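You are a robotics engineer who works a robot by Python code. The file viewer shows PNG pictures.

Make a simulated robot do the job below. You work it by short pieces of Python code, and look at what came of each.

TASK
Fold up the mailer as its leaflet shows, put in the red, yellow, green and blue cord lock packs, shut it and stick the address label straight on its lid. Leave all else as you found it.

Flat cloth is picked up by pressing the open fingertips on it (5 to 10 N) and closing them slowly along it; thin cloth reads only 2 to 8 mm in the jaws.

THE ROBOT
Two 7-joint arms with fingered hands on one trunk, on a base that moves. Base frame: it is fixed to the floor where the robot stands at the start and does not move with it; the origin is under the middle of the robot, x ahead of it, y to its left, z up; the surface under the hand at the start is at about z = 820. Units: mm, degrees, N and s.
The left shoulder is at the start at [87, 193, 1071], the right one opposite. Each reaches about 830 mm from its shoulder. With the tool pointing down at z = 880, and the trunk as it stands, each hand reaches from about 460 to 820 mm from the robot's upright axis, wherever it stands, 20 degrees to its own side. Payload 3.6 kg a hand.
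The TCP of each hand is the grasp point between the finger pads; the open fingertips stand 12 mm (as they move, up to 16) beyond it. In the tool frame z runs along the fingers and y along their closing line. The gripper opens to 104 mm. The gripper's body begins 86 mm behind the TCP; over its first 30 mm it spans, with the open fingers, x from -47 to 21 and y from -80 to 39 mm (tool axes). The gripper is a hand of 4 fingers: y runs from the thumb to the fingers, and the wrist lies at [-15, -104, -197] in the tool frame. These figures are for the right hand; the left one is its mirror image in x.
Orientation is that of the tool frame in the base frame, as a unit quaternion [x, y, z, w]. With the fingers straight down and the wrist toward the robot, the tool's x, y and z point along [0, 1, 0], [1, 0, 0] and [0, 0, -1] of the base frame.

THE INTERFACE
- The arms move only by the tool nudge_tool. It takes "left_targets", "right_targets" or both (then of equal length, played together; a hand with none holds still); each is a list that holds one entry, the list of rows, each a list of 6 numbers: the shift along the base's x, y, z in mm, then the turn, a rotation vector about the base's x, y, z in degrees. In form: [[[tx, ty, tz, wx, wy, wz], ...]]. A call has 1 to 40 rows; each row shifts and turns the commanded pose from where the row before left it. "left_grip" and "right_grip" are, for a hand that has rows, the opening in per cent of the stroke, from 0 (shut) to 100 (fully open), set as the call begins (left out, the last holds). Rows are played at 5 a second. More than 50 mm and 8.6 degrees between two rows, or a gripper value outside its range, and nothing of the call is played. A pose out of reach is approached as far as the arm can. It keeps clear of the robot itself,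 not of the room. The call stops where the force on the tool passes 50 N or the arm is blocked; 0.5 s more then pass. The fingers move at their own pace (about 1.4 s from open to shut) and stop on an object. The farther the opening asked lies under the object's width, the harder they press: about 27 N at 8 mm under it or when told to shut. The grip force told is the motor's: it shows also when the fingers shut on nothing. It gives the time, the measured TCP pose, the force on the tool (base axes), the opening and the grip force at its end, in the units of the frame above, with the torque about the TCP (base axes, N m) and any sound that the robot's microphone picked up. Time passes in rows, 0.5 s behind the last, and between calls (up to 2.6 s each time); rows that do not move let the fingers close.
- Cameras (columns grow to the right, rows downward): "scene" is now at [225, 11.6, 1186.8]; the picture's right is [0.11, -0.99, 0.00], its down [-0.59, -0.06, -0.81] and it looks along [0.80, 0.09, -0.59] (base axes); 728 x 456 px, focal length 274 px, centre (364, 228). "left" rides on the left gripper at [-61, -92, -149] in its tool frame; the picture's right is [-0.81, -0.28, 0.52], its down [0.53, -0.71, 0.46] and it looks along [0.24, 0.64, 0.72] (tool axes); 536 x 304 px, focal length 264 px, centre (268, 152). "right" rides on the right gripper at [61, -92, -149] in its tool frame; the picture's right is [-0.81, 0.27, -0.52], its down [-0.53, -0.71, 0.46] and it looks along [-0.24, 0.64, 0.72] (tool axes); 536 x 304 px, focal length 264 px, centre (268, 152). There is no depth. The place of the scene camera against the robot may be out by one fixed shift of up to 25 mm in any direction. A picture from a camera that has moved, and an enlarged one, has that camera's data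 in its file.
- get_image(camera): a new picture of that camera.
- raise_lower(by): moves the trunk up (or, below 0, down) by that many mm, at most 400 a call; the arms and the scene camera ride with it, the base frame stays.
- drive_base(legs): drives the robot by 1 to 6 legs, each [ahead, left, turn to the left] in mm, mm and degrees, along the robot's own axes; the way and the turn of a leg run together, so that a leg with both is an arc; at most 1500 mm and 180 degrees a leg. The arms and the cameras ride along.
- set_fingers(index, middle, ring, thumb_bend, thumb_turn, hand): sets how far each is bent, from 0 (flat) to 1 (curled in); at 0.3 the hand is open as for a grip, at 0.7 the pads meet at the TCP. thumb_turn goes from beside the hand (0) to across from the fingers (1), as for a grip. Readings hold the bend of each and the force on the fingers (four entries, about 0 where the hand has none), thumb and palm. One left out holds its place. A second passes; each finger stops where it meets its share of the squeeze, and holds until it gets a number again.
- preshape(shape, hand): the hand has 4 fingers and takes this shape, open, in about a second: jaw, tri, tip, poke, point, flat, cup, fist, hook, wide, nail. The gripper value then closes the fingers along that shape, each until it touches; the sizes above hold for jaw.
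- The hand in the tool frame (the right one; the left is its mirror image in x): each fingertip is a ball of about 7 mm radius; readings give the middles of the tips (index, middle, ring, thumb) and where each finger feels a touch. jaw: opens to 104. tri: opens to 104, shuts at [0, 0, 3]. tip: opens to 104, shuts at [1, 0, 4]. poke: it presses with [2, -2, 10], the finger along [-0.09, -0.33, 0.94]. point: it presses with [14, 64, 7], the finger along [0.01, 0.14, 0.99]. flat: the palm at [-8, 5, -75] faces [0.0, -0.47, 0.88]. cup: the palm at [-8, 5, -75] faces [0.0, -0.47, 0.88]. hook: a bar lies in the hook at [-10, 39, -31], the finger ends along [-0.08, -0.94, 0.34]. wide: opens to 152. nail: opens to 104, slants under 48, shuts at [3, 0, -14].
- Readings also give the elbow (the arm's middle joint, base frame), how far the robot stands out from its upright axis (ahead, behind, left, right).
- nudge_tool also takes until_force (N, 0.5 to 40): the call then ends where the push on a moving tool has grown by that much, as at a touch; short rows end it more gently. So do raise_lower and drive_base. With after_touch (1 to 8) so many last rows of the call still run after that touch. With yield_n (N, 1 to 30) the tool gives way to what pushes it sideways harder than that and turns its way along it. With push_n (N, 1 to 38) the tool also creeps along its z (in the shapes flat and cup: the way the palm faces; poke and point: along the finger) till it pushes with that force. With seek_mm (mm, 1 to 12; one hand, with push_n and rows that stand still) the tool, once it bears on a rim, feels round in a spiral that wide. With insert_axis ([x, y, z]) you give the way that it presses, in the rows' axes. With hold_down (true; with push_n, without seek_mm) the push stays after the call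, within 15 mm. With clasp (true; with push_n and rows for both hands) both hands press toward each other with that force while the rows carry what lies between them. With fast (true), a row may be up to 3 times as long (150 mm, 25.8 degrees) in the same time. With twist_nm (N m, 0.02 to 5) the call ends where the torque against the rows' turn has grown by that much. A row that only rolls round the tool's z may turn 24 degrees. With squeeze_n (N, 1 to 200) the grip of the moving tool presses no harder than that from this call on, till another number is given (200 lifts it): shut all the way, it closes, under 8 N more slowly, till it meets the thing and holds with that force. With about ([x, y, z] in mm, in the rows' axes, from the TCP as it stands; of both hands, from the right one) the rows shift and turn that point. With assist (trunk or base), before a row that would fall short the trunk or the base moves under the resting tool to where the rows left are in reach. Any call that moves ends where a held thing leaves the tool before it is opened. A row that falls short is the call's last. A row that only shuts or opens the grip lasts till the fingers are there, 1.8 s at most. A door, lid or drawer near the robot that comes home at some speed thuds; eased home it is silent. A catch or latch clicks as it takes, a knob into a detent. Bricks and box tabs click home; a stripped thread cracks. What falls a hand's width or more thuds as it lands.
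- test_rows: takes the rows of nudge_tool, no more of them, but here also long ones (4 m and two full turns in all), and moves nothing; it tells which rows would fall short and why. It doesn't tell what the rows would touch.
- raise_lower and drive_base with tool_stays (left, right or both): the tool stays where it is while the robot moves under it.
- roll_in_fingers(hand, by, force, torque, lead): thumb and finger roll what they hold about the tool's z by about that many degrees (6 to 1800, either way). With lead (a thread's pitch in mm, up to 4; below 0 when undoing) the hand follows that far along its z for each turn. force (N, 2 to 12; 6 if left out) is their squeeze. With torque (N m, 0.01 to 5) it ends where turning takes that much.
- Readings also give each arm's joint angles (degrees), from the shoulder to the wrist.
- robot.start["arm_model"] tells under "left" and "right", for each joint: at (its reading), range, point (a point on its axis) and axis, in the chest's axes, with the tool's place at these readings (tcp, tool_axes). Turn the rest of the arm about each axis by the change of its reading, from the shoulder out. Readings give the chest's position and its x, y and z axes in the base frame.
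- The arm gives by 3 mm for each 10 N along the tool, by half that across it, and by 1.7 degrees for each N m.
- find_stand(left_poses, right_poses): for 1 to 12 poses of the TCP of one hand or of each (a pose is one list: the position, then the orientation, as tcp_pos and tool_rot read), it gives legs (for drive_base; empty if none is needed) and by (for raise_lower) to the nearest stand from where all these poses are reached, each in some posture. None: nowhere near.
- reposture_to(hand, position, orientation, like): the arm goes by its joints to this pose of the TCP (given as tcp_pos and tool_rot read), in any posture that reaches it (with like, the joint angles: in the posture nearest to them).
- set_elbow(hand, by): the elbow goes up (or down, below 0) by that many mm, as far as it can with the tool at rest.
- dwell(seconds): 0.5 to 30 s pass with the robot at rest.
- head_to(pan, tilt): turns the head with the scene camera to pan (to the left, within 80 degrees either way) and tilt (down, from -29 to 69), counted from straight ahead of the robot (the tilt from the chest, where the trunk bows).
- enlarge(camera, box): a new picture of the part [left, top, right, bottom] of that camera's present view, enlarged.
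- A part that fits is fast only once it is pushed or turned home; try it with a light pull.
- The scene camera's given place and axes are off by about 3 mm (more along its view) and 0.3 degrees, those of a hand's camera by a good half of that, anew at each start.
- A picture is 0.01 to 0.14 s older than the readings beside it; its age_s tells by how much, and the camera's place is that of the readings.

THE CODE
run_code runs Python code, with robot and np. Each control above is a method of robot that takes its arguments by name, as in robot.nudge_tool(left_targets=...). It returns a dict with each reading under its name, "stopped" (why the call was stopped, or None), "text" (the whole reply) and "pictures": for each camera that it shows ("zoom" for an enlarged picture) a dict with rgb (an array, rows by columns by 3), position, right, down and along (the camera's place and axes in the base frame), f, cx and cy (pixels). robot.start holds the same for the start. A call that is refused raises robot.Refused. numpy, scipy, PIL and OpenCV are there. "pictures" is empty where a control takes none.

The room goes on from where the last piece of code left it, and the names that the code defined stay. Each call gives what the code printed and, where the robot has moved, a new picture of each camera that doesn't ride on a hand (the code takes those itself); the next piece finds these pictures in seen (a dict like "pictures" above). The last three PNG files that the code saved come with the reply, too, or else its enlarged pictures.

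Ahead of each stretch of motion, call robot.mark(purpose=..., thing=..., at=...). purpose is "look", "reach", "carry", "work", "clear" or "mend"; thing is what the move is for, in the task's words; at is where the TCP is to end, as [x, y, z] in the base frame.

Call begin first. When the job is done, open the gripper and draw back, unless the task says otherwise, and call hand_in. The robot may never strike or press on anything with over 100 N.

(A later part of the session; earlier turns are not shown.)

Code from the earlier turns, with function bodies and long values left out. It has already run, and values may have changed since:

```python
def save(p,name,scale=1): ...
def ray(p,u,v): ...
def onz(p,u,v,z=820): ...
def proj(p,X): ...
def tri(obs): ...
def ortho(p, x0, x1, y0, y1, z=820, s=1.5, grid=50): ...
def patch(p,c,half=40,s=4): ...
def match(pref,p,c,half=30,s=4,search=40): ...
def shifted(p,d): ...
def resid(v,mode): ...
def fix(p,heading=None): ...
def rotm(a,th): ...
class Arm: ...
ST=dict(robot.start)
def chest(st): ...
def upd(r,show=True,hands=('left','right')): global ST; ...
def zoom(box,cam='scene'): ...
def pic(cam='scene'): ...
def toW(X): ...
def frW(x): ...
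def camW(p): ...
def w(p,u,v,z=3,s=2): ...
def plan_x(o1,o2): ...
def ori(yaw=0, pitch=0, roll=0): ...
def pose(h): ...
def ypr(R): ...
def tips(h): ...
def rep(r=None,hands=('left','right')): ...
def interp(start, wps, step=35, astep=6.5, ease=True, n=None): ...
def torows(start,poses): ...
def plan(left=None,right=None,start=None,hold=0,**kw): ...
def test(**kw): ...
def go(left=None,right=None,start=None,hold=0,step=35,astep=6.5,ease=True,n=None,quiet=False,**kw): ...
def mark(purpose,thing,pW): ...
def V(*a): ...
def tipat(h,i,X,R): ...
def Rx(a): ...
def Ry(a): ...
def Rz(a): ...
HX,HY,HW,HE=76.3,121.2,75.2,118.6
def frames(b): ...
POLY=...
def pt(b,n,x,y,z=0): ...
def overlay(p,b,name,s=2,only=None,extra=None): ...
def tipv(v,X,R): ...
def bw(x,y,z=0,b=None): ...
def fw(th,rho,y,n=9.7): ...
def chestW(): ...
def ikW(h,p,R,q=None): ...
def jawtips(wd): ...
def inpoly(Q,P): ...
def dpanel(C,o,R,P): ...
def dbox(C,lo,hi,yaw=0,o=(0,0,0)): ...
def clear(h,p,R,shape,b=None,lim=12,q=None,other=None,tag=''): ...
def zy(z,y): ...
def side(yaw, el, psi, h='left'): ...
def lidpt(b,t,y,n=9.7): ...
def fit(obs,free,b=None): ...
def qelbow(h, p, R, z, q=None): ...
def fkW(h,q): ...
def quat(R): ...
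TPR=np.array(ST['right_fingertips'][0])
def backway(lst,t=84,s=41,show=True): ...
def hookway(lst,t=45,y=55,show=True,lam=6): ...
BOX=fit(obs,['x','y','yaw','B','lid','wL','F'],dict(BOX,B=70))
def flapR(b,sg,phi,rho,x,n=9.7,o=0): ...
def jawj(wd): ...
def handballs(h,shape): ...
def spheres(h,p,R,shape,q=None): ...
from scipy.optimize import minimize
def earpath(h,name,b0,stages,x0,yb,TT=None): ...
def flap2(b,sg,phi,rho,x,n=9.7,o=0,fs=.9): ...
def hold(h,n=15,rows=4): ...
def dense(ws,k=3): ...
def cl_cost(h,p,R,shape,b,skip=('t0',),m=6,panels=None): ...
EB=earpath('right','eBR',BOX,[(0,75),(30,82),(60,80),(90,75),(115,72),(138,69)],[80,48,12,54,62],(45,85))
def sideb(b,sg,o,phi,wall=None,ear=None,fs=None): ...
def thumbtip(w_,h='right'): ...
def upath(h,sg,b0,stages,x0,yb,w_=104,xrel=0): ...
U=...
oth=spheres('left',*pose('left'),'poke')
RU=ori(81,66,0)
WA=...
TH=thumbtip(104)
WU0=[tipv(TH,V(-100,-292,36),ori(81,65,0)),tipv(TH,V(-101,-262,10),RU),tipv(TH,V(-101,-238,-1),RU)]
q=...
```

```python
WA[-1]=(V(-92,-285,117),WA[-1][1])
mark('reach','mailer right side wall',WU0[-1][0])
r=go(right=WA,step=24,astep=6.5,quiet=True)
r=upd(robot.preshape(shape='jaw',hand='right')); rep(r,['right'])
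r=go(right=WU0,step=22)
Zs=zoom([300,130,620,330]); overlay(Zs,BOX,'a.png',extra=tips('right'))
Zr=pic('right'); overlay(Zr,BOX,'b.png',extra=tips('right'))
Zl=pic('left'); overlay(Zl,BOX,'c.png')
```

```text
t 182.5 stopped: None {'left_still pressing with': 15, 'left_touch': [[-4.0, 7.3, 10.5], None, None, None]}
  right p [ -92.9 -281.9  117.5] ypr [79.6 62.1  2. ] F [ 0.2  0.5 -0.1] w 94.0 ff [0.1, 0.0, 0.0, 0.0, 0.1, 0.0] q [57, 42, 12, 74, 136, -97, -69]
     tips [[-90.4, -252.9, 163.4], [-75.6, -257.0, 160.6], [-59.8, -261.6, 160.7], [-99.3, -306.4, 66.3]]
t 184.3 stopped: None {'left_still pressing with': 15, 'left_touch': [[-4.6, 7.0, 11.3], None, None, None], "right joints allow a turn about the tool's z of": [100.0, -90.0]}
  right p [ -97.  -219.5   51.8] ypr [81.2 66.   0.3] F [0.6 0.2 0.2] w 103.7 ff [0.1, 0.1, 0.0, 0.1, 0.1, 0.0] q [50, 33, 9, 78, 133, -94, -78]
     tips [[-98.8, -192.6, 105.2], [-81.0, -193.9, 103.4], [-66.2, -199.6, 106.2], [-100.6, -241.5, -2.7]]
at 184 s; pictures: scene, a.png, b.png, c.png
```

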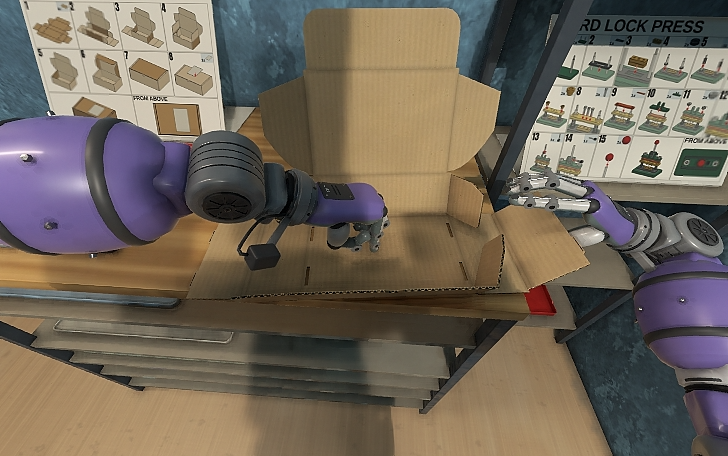

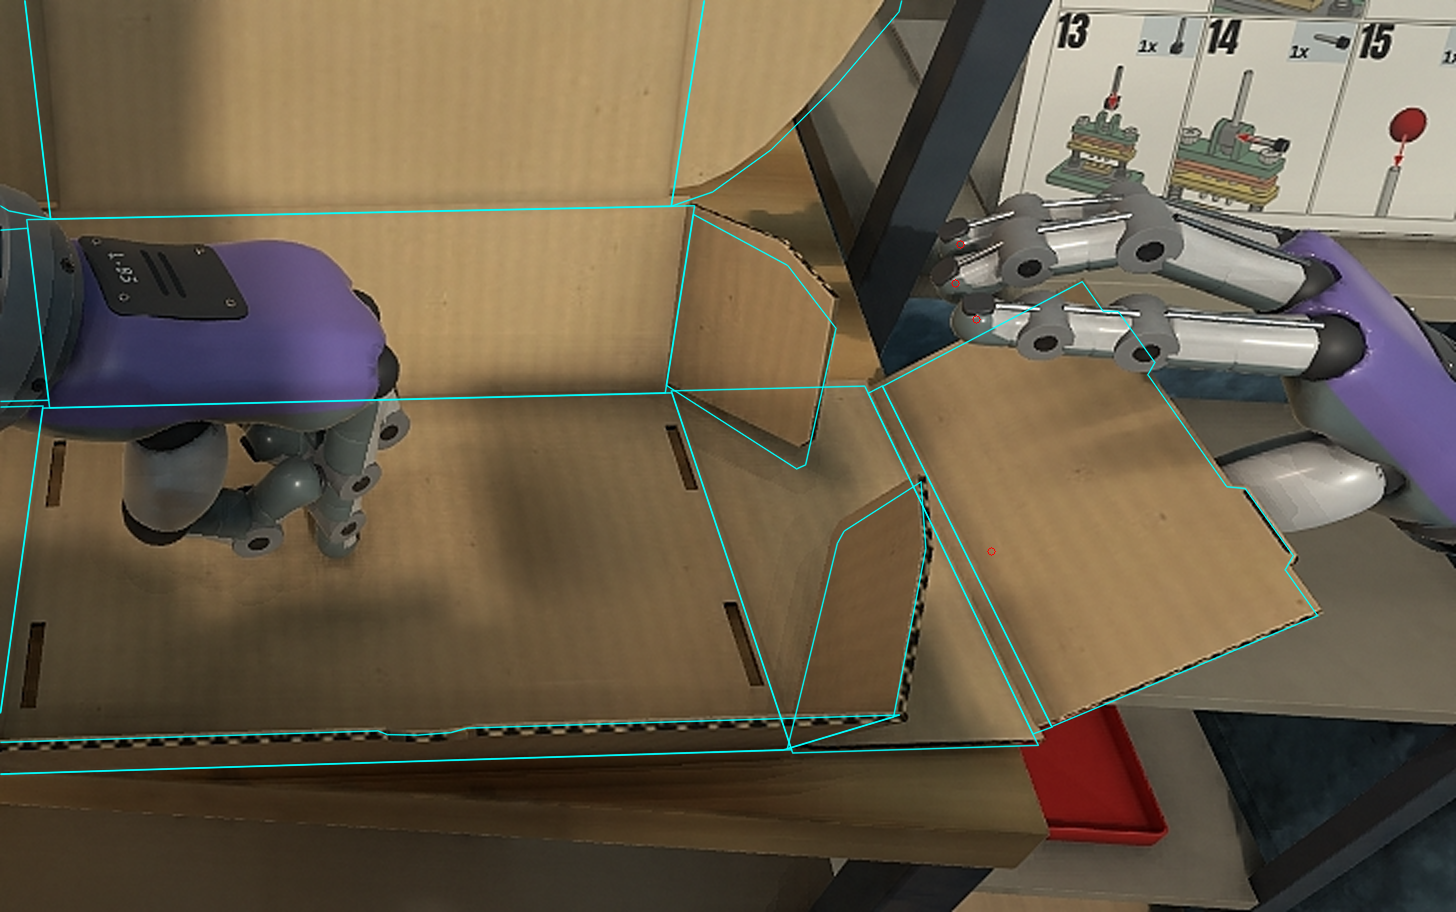

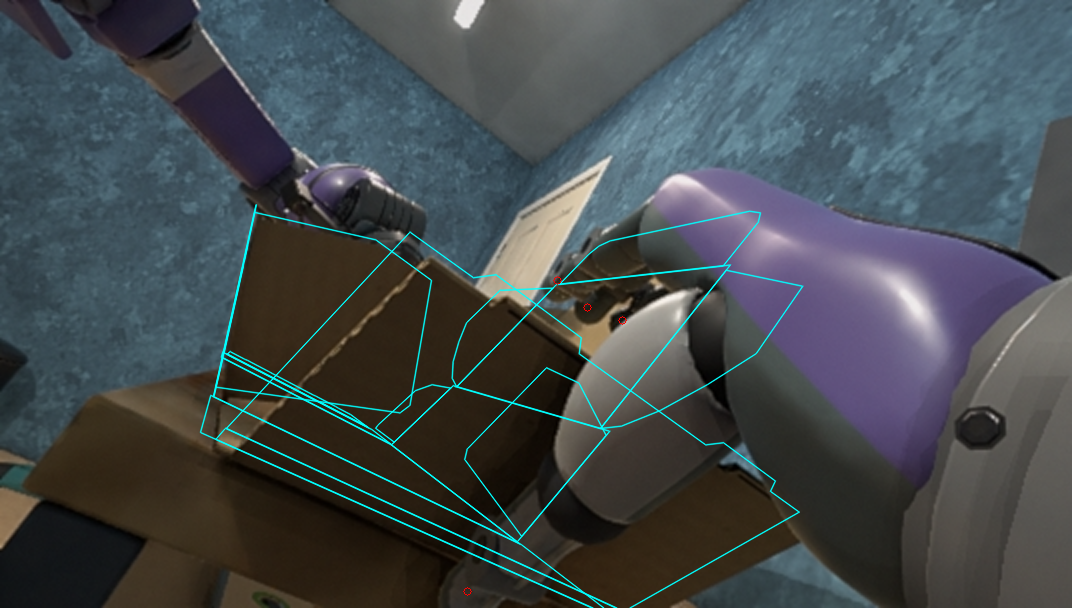

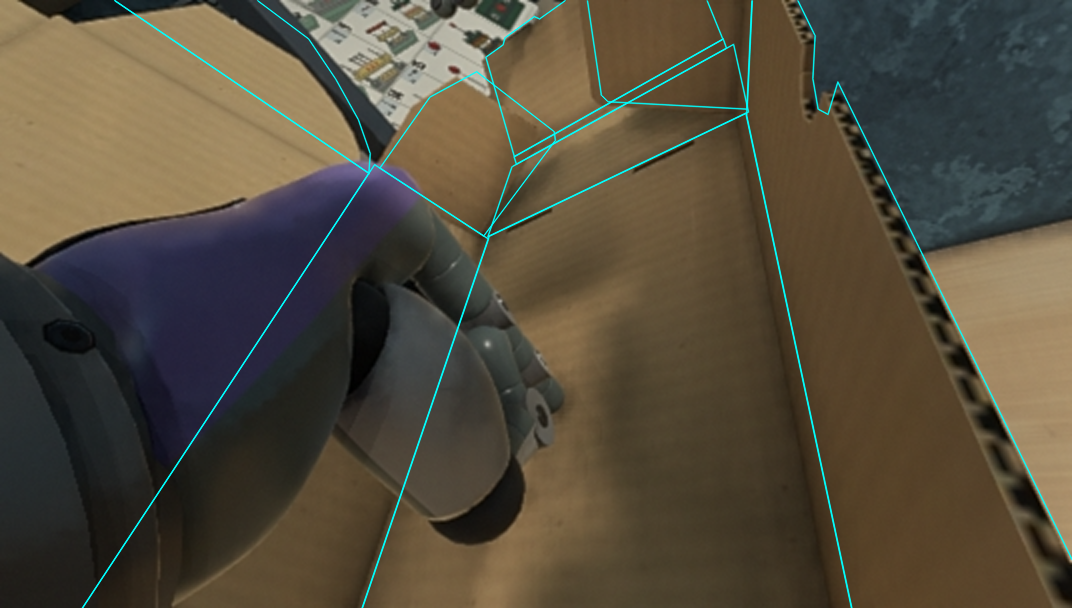

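```python
BOX.update(B=70.5,eBR=63,F=68,eFR=67)
TH=np.array(pose('right')[1].T@(tips('right')[3]-pose('right')[0])); print(TH)
UW=[tipv(TH,V(-101,-236,5),RU),tipv(TH,V(-101,-232,17),ori(80,65,0))]+[tipv(TH,u[3],u[0][1]) for u in U[2:]]
mark('work','mailer right side wall',UW[-1][0])
r=go(right=UW[:5],step=9,astep=5,ease=False); print(r.get('right_touch'))
bb=sideb(BOX,-1,60,46)
Zs=zoom([300,130,620,330]); overlay(Zs,bb,'a.png',extra=tips('right'))
Zr=pic('right'); overlay(Zr,bb,'b.png',extra=tips('right'))
Zl=pic('left'); overlay(Zl,bb,'c.png')
```

```text
[ -0.1 -58.9   1.8]
t 186.7 stopped: None {'left_still pressing with': 15, 'left_touch': [[-4.1, 5.9, 11.3], None, None, None], 'right_touch': [None, None, None, [4.0, -46.6, 7.4]], "right joints allow a turn about the tool's z of": [70.0, -120.0]}
  right p [ -98.3 -163.4  109. ] ypr [79.8 62.4 -0.5] F [ 0.  -1.3  0.1] w 99.3 ff [0.1, 0.0, 0.0, 0.0, 1.5, 0.1] q [49, 34, 7, 96, 130, -80, -67]
     tips [[-99.6, -133.1, 160.6], [-81.8, -134.9, 158.9], [-67.2, -140.9, 162.1], [-103.2, -183.5, 61.2]]
[None, None, None, [4.0, -46.6, 7.4]]
at 189 s; pictures: scene, a.png, b.png, c.png
```

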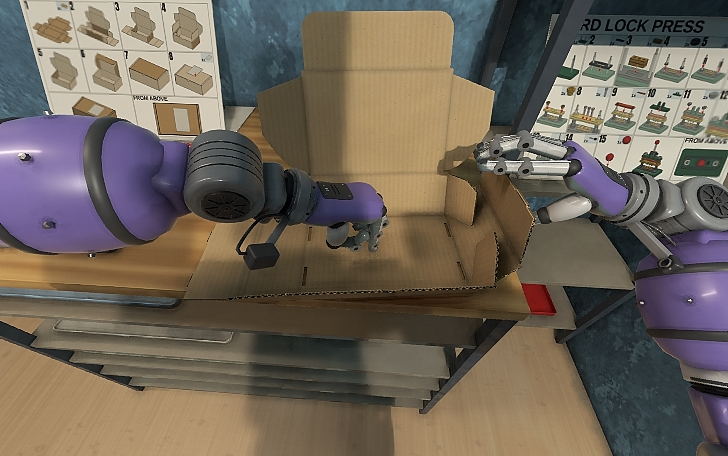

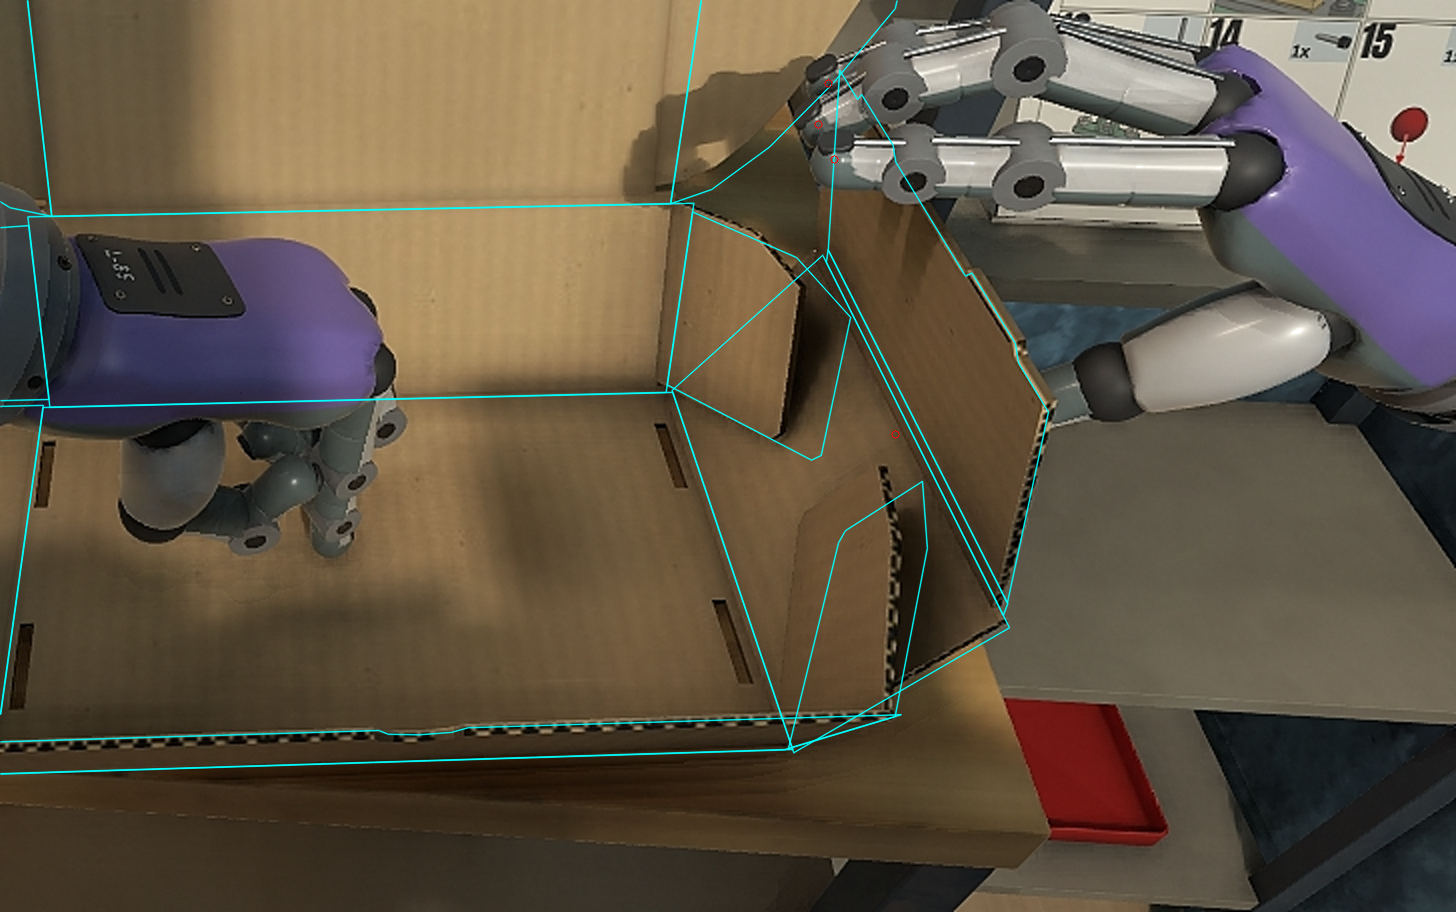

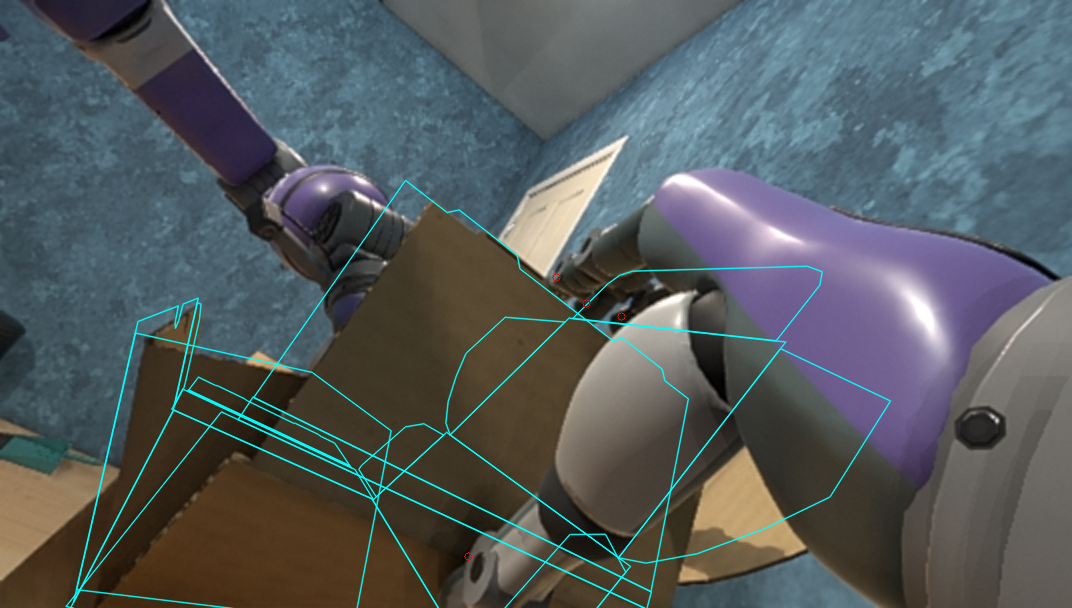

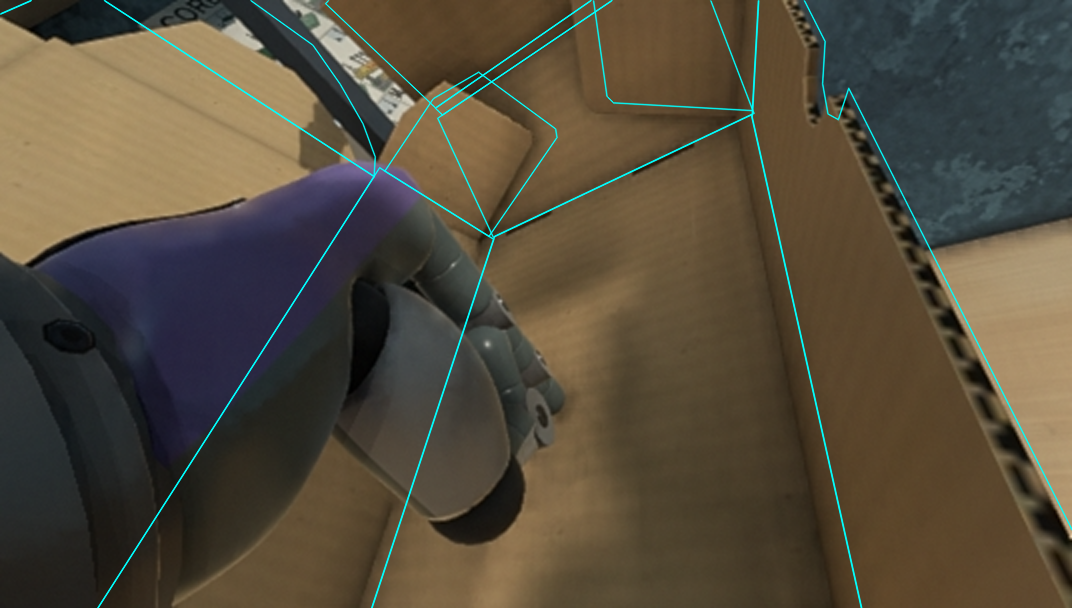

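```python
for u,v in [(661,424),(682,487),(719,600),(745,683),(49,441),(41,506),(27,625),(18,709)]: print(np.round(w(Zs,u,v,2.7),1))
for u,v in [(633,171),(695,143),(510,232),(552,212)]: print('L',np.round(w(Zl,u,v,2.7),1))
```

```text
[ -43.5 -135.8    2.7]
[ -74.7 -136.9    2.7]
[-124.1 -138.3    2.7]
[-156.  -138.9    2.7]
[-50.   94.1   2.7]
[-81.3  93.2   2.7]
[-131.9   91.5    2.7]
[-163.1   90.2    2.7]
L [-119.7 -145.9    2.7]
L [-152.7 -145.5    2.7]
L [ -39.6 -141.1    2.7]
L [ -69.6 -142.     2.7]
at 189 s; pictures: none, as the robot has not moved
```

```python
BOX.update(x=-102,y=-22.4,yaw=1.7,z=1.35)
def cpose(b,sg,w_,pitch,zt,yawrel,xrel=-4,ut=-8.8,roll=0):
    R=ori(b['yaw']-sg*yawrel,pitch,roll); X=bw(xrel,sg*(HY-ut),0,b); X[2]=zt
    return tipv(V(0,-(w_/2+7),2.2),X,R)
def cphi(w_,pitch,zt,ut=-8.8):
    D=w_+14; u=ut+D*np.cos(np.radians(pitch)); z=zt+D*np.sin(np.radians(pitch)); d=np.array([u-5.2,z-78.5]); L=np.hypot(*d)
    return np.degrees(np.arctan2(d[0],d[1])+np.arcsin(8.6/L)), np.sqrt(L*L-74)
CS=[(104,61,60,79),(50,58,60,80),(50,42,60,82),(50,25,60,84),(50,10,56,85),(34,8,42,86),(20,8,32,87),(9,8,27,87)]
oth=spheres('left',*pose('left'),'poke'); q=None
for w_,pi_,zt,yr in CS:
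    phi,rho=cphi(w_,pi_,zt); phi=max(phi,46); bb=sideb(BOX,-1,90,min(phi,180),wall=float(np.interp(phi,[46,100],[70,86])),ear=91)
    q=clear('right',*cpose(BOX,-1,w_,pi_,zt,yr),w_,bb,lim=14,q=q,other=oth,tag='phi %d rho %d'%(phi,rho))
test(right=[cpose(BOX,-1,*c) for c in CS])
```

```text
phi 46 rho 94 r p [-98, -126, 113] q [51, 33, 3, 101, 126, -76, -64]  t3/oR:-2 t3/eFR:11 t3/sR:12
phi 46 rho 40 r p [-100, -138, 88] q [50, 34, 3, 98, 126, -79, -67]  t3/oR:-2 t0/iR:-2 t1/iR:0 t2/iR:6 t3/eFR:11 t3/sR:12
phi 66 rho 40 r p [-100, -130, 83] q [57, 41, -5, 102, 117, -79, -58]  t0/iR:-4 t1/iR:-3 t3/oR:-1 t2/iR:2 t3/eFR:8 t3/sR:12
phi 90 rho 43 r p [-100, -124, 76] q [68, 45, -16, 105, 107, -82, -49]  t1/iR:-2 t0/iR:-2 t3/oR:-1 t2/iR:2 t3/eFR:5 t3/eBR:10 th/oR:12 t3/sR:12
phi 112 rho 49 r p [-100, -121, 64] q [77, 45, -26, 107, 98, -88, -41]  t3/oR:-1 t1/iR:-1 t0/iR:-1 t2/iR:1 t3/eFR:3 t3/eBR:8 th/oR:8 th/sR:10 t3/sR:11
phi 142 rho 44 r p [-101, -129, 48] q [76, 45, -27, 107, 97, -88, -44]  t1/iR:-2 t3/oR:-1 t2/iR:-1 t0/iR:-1 t3/eFR:3 t3/eBR:7 th/oR:8 th/eFR:13 f1/iR:13 f0/iR:14
phi 165 rho 45 r p [-102, -136, 37] q [75, 46, -27, 106, 97, -88, -47]  t1/iR:-2 t2/iR:-2 t3/oR:-1 t0/iR:-1 t3/eFR:3 t3/eBR:7 f1/iR:8 f2/iR:9 f0/iR:9 th/oR:10 t2/eBR:12 th/eFR:14 t1/eBR:14
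phi 179 rho 48 r p [-102, -141, 31] q [74, 46, -27, 105, 97, -88, -48]  t2/iR:-3 t1/iR:-2 t3/oR:-1 t0/iR:-1 t2/eBR:2 t3/eFR:3 t1/eBR:3 t0/eFR:4 f1/iR:4 t2/oR:5 f2/iR:5 f0/iR:5 t3/eBR:6 t1/oR:7 t0/oR:7 t3/iR:7 f1/eBR:9 t1/eFR:10 f0/eFR:10 f2/eBR:10 th/oR:10 t0/eBR:11 f1/sR:12 f1/oR:13 f2/oR:13 f2/sR:13 f0/sR:13 f0/oR:14
every row is in reach
right fingertips at the last pose, as now bent (base frame): [[304.0, -653.0, 857.0], [321.0, -656.0, 856.0], [337.0, -658.0, 860.0], [289.0, -767.0, 842.0]]
at 191 s; pictures: scene
```

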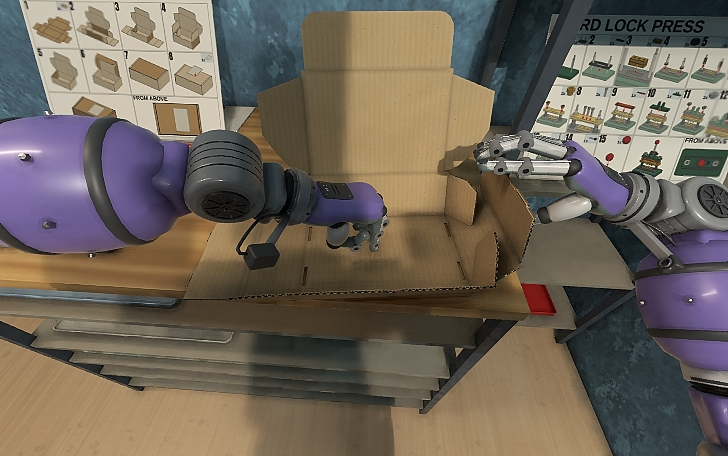

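```python
R_=ori(80,62,0)
mid=tipv(V(0,-59,2.2),pt(sideb(BOX,-1,76,46),'oR',-3,-61,-8.8),R_)
r=go(right=[mid,cpose(BOX,-1,104,62,57,79)],step=9,astep=5,ease=False); print(r.get('right_touch'))
bb=sideb(BOX,-1,90,46,ear=92)
Zs=zoom([300,110,620,310]); overlay(Zs,bb,'a.png',extra=tips('right'))
Zr=pic('right'); overlay(Zr,bb,'b.png',extra=tips('right'))
Zl=pic('left'); overlay(Zl,bb,'c.png')
```

```text
t 194.3 stopped: None {'left_still pressing with': 15, 'left_touch': [[-4.0, 6.7, 10.4], None, None, None], 'right_touch': [None, None, None, [-0.4, -52.8, 5.7]], "right joints allow a turn about the tool's z of": [60.0, -130.0]}
  right p [ -99.2 -126.5  108.5] ypr [80.9 61.9 -0. ] F [ 0.5 -3.6  2.4] w 93.4 ff [0.1, 0.0, 0.0, 0.0, 3.2, 0.1] q [50, 32, 4, 100, 126, -76, -65]
     tips [[-100.6, -95.8, 159.9], [-82.8, -97.4, 158.1], [-68.0, -103.0, 161.2], [-102.2, -151.6, 58.5]]
[None, None, None, [-0.4, -52.8, 5.7]]
at 196 s; pictures: scene, a.png, b.png, c.png
```

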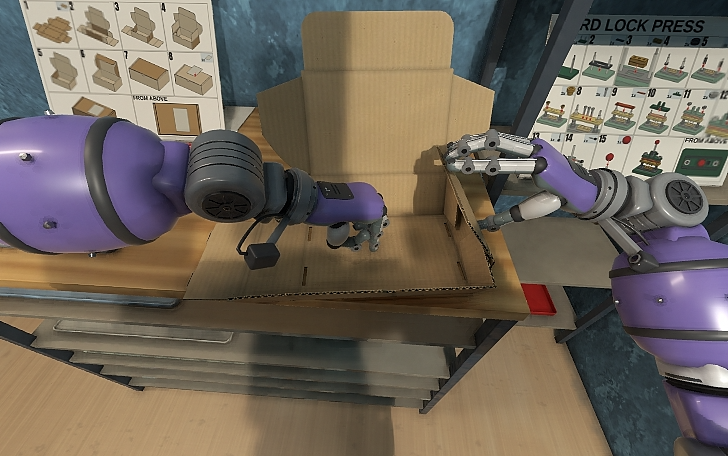

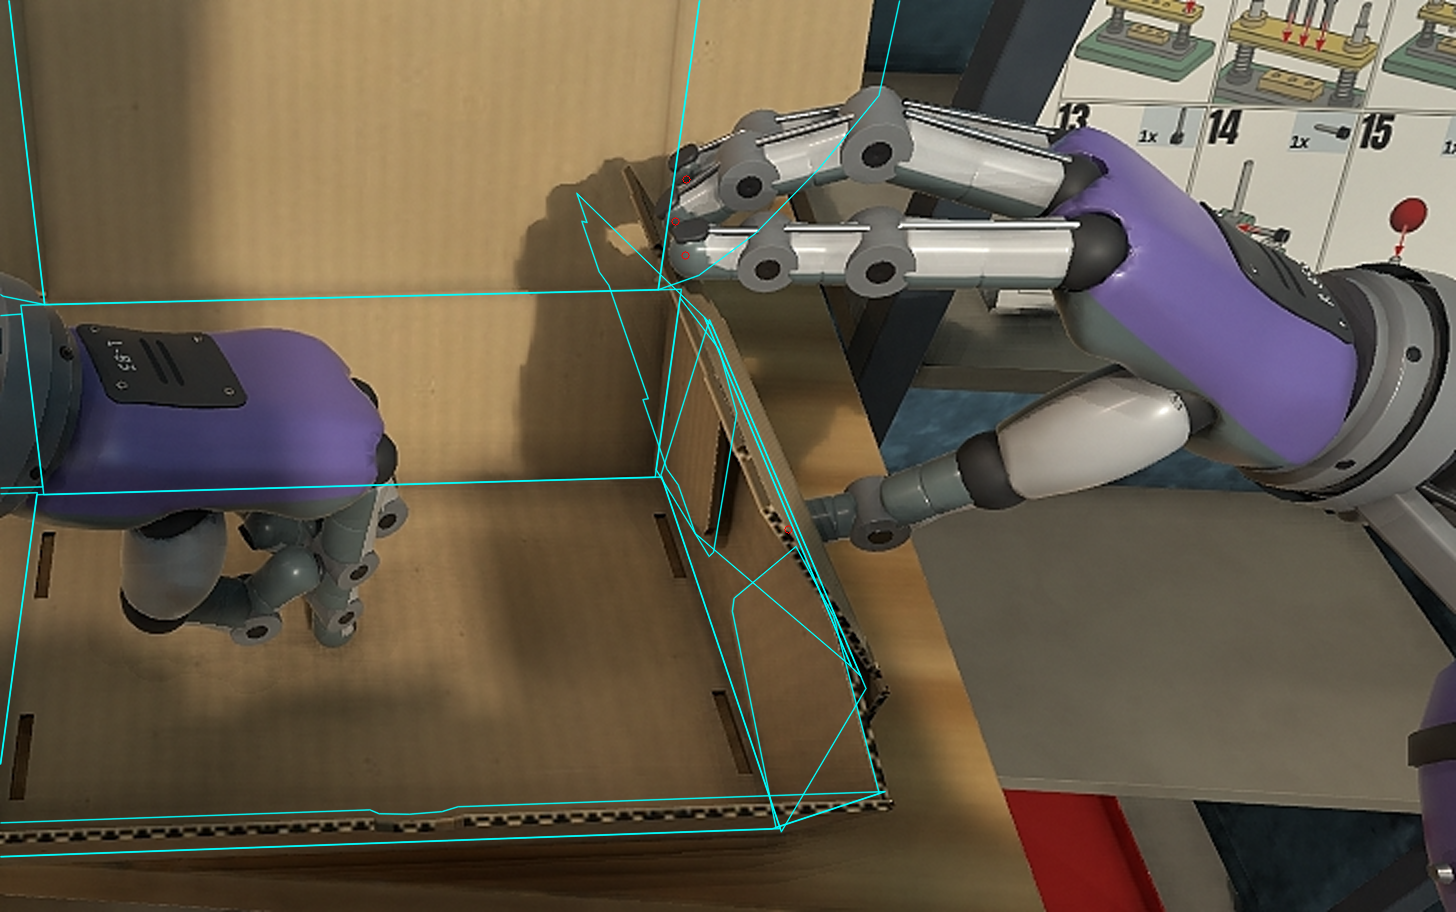

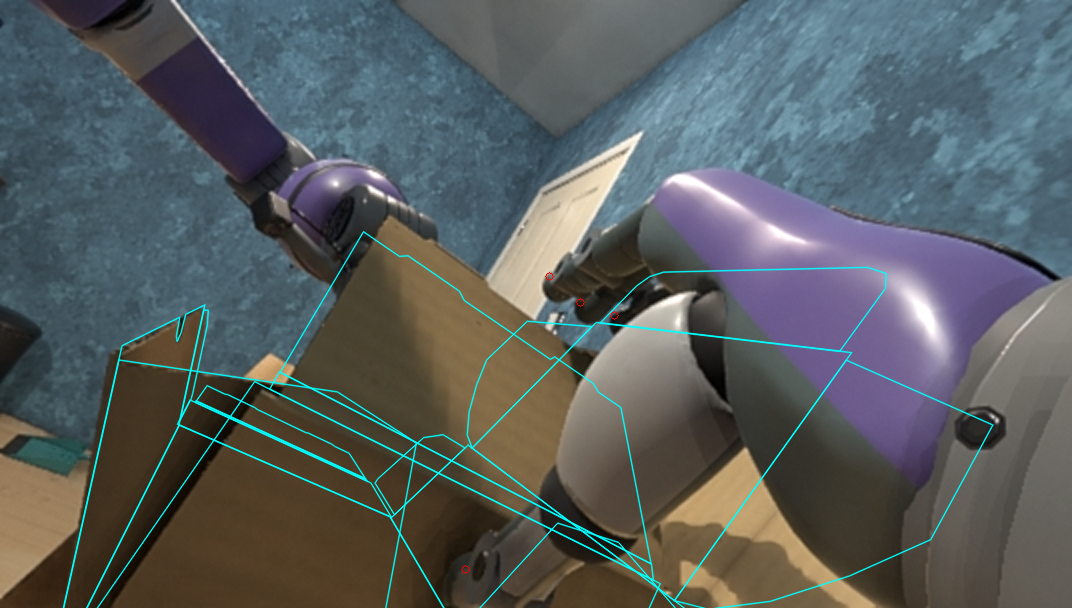

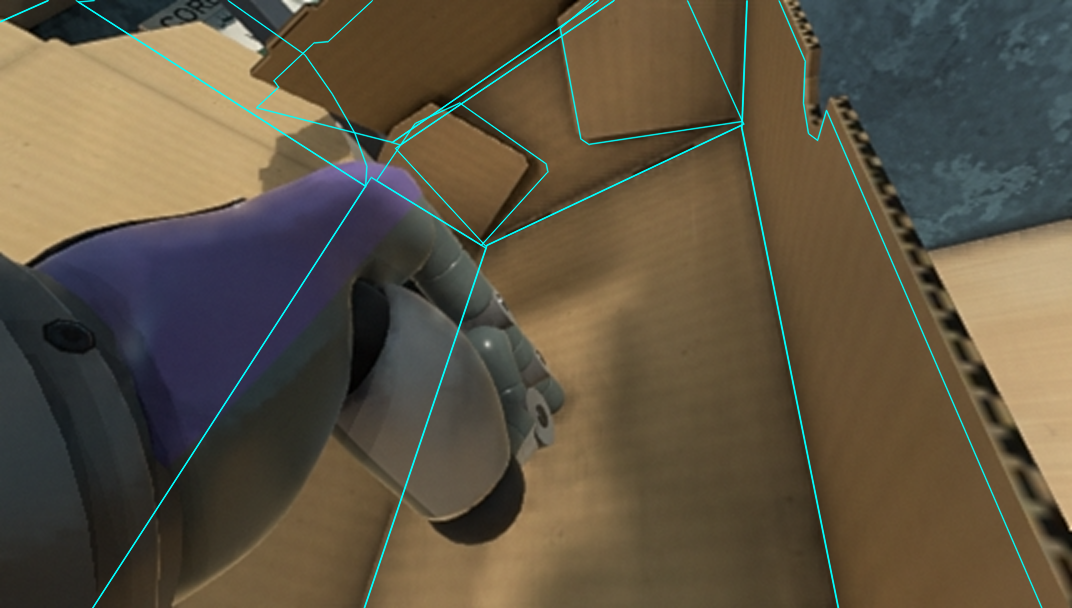

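```python
b0=sideb(BOX,-1,87,42,ear=90)
obs=[(Zs,628,168,'iR',70.7,-73.8),(Zs,771,512,'iR',-70.7,-73.8),(Zl,252,72,'iR',70.7,-73.8),(Zr,390,216,'iR',-70.7,-73.8),(Zs,884,697,'oR',-77.4,-75.8),(Zr,257,392,'oR',-77.4,-75.8),(Zs,888,804,'F',-75.2,-118.6),(Zl,430,103,'eBR',57,-72),(Zl,525,158,'eBR',6.7,-72.3)]
b1=fit(obs[:6],['oR','sR','x'],b0)
print(pt(b1,'iR',0,-73.8),pt(b1,'oR',0,-75.8))
```

```text
{'oR': 86.2, 'sR': 37.0, 'x': -101.3} res mm [0.8, 2.0, 2.4, 2.6, 3.2, 1.3]
[ -99.  -101.5  141. ] [ -97.6 -148.6   77. ]
at 196 s; pictures: none, as the robot has not moved
```

```python
r=go(right=[cpose(BOX,-1,104,72,56,80,ut=-5.5)],step=9,astep=5,ease=False,quiet=True)
A=cpose(BOX,-1,50,70,57,80,ut=-7)
p0,R0=pose('right')
rows=plan(right=[A],n=4,ease=False)['right_targets'][0]+plan(right=[cpose(BOX,-1,50,p_,58,y_,ut=-7) for p_,y_ in((56,81),(42,82),(30,84))],start={'right':A},n=10,ease=False)['right_targets'][0]
r=upd(robot.nudge_tool(right_targets=[rows],right_grip=50/1.04,squeeze_n=12)); rep(r,['right']); print(r.get('right_touch'))
bb=sideb(BOX,-1,90,83,ear=95,wall=76)
Zs=zoom([300,110,620,310]); overlay(Zs,bb,'a.png',extra=tips('right'))
Zr=pic('right'); overlay(Zr,bb,'b.png',extra=tips('right'))
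Zl=pic('left'); overlay(Zl,bb,'c.png')
```

```text
t 202.7 stopped: None {'left_still pressing with': 15, 'left_touch': [[-3.4, 7.0, 10.3], None, None, None], 'right_touch': [[9.4, 34.7, 12.1], [-7.1, 33.0, 12.0], None, None], "right joints allow a turn about the tool's z of": [190.0, -140.0]}
  right p [ -99.2 -123.5   82.9] ypr [85.3 31.3 -0.1] F [ 1.4 -1.1 10.6] w 51.5 ff [5.8, 4.5, 0.0, 0.1, 0.0, 0.0] q [64, 42, -11, 104, 110, -82, -52]
     tips [[-102.5, -92.8, 96.7], [-85.4, -93.1, 96.7], [-69.4, -98.2, 100.6], [-101.0, -150.9, 62.2]]
[[9.4, 34.7, 12.1], [-7.1, 33.0, 12.0], None, None]
at 203 s; pictures: scene, a.png, b.png, c.png
```

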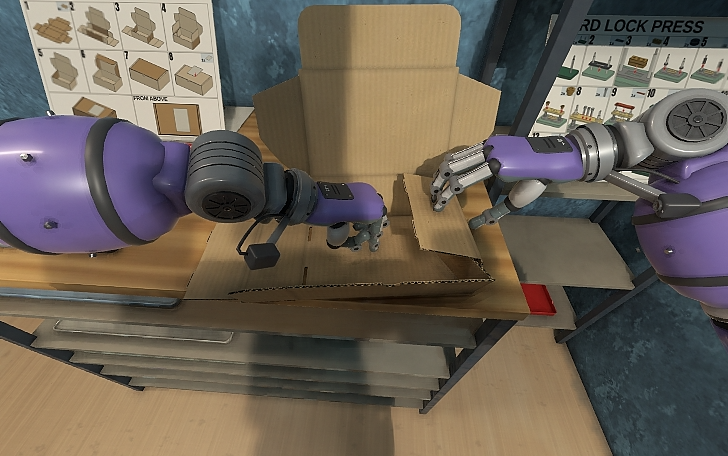

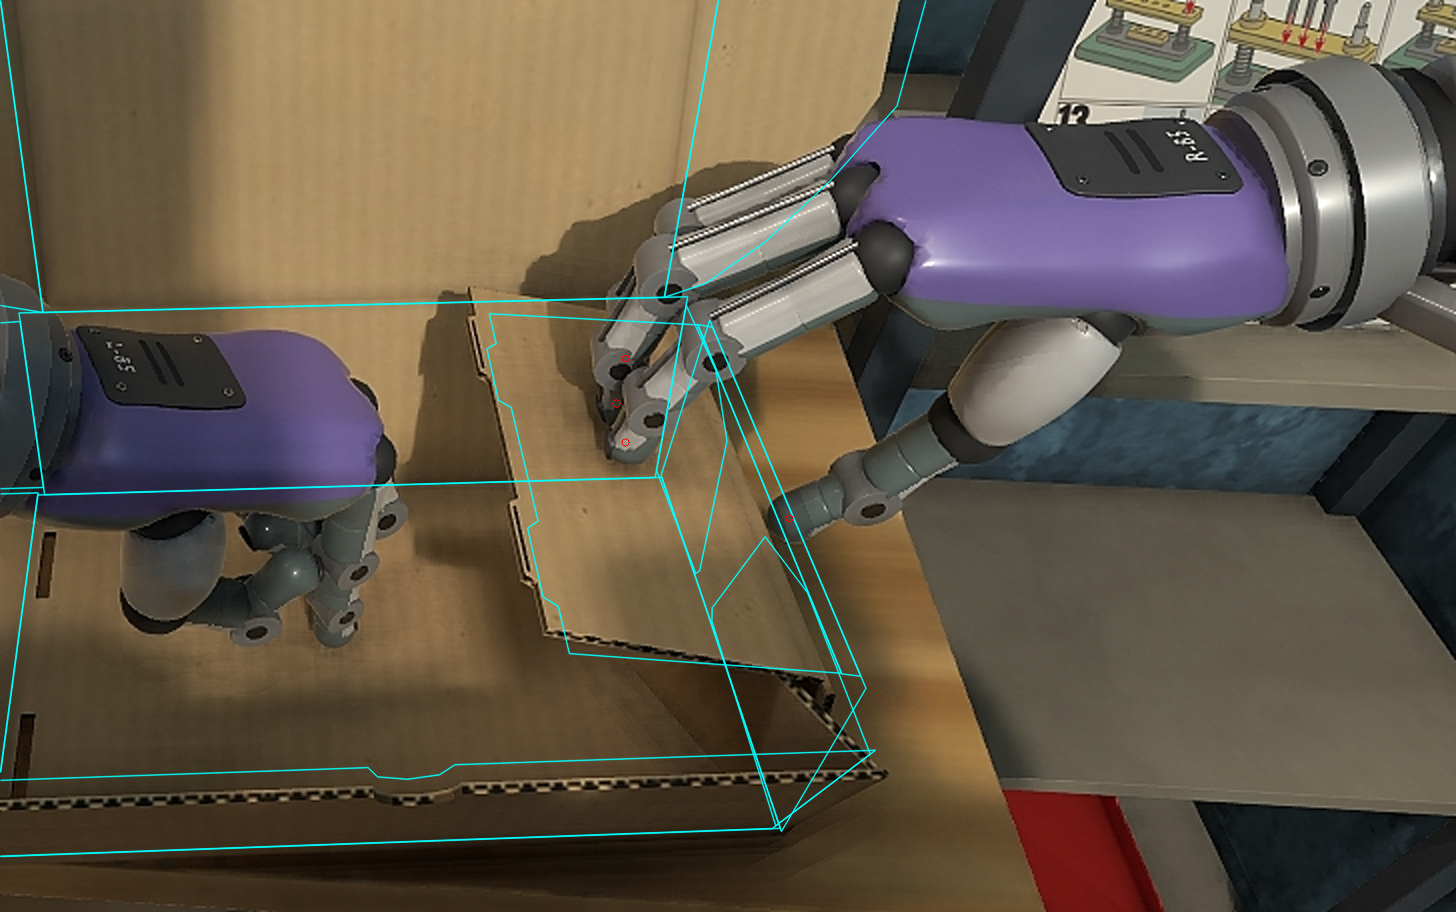

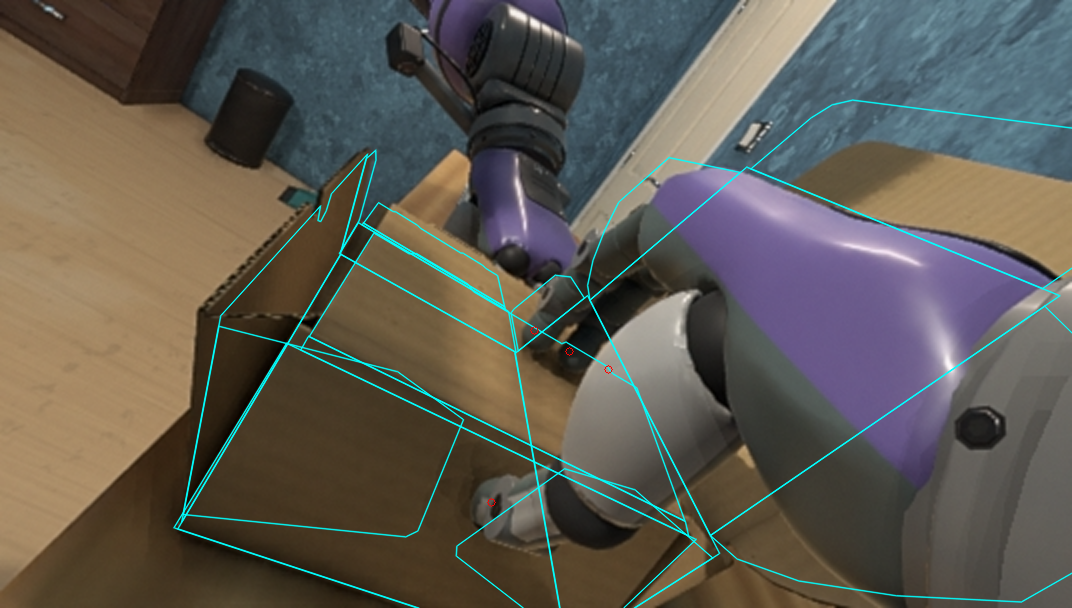

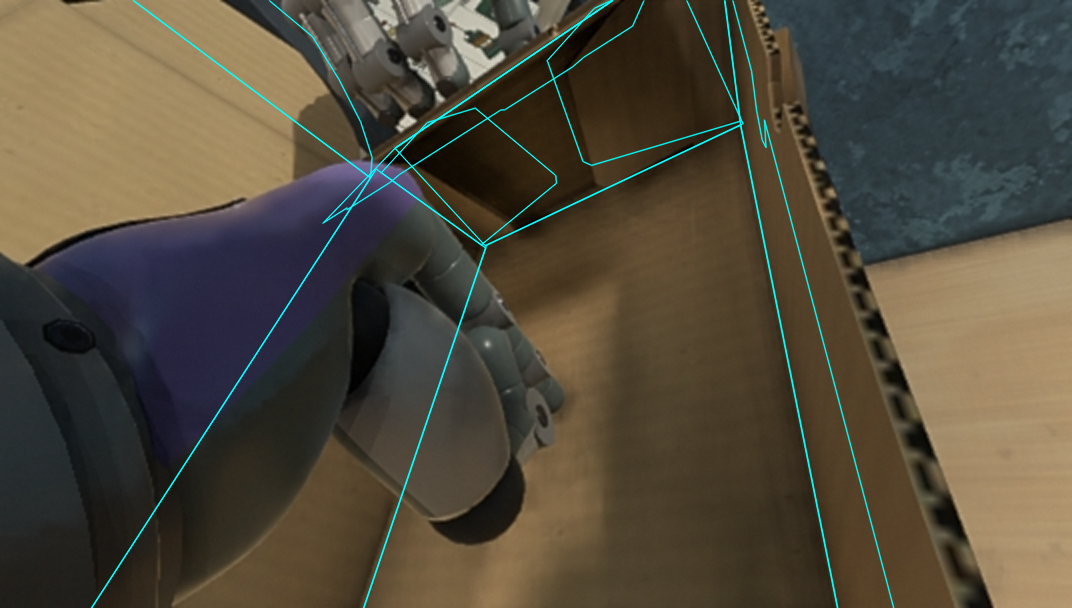

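```python
b0=sideb(BOX,-1,95,76,ear=125,wall=73)
obs=[(Zs,470,289,'iR',70.7,-73.8),(Zs,546,631,'iR',-70.7,-73.8),(Zs,822,682,'iR',-73.3,0),(Zr,312,327,'iR',-73.3,0),(Zs,886,773,'F',-75.2,-118.6),(Zr,202,312,'F',-75.2,-118.6),(Zs,628,668,'eFR',-6.7,-72.3),(Zl,596,184,'eFR',-6.7,-72.3),(Zl,523,236,'eBR',6.7,-72.3)]
b1=fit(obs,['oR','sR','F','eFR','eBR'],b0)
Zs1=zoom([230,0,530,190]); 
b1=fit([(Zs1,2*(302-230)*728/300,2*66*728/300,'lid',147,110.2),(Zs1,2*(457-230)*728/300,2*66*728/300,'lid',147,-110.2)],['B'],b1)
overlay(Zs,b1,'a.png'); overlay(Zs1,b1,'b.png'); overlay(Zl,b1,'c.png')
```

```text
{'oR': 96.3, 'sR': 63.4, 'F': 71.9, 'eFR': 121.2, 'eBR': 126.9} res mm [1.3, 1.2, 3.8, 2.0, 1.6, 1.3, 10.9, 1.0, 1.7]
{'B': 68.7} res mm [10.4, 6.4]
at 203 s; pictures: a.png, b.png, c.png
```

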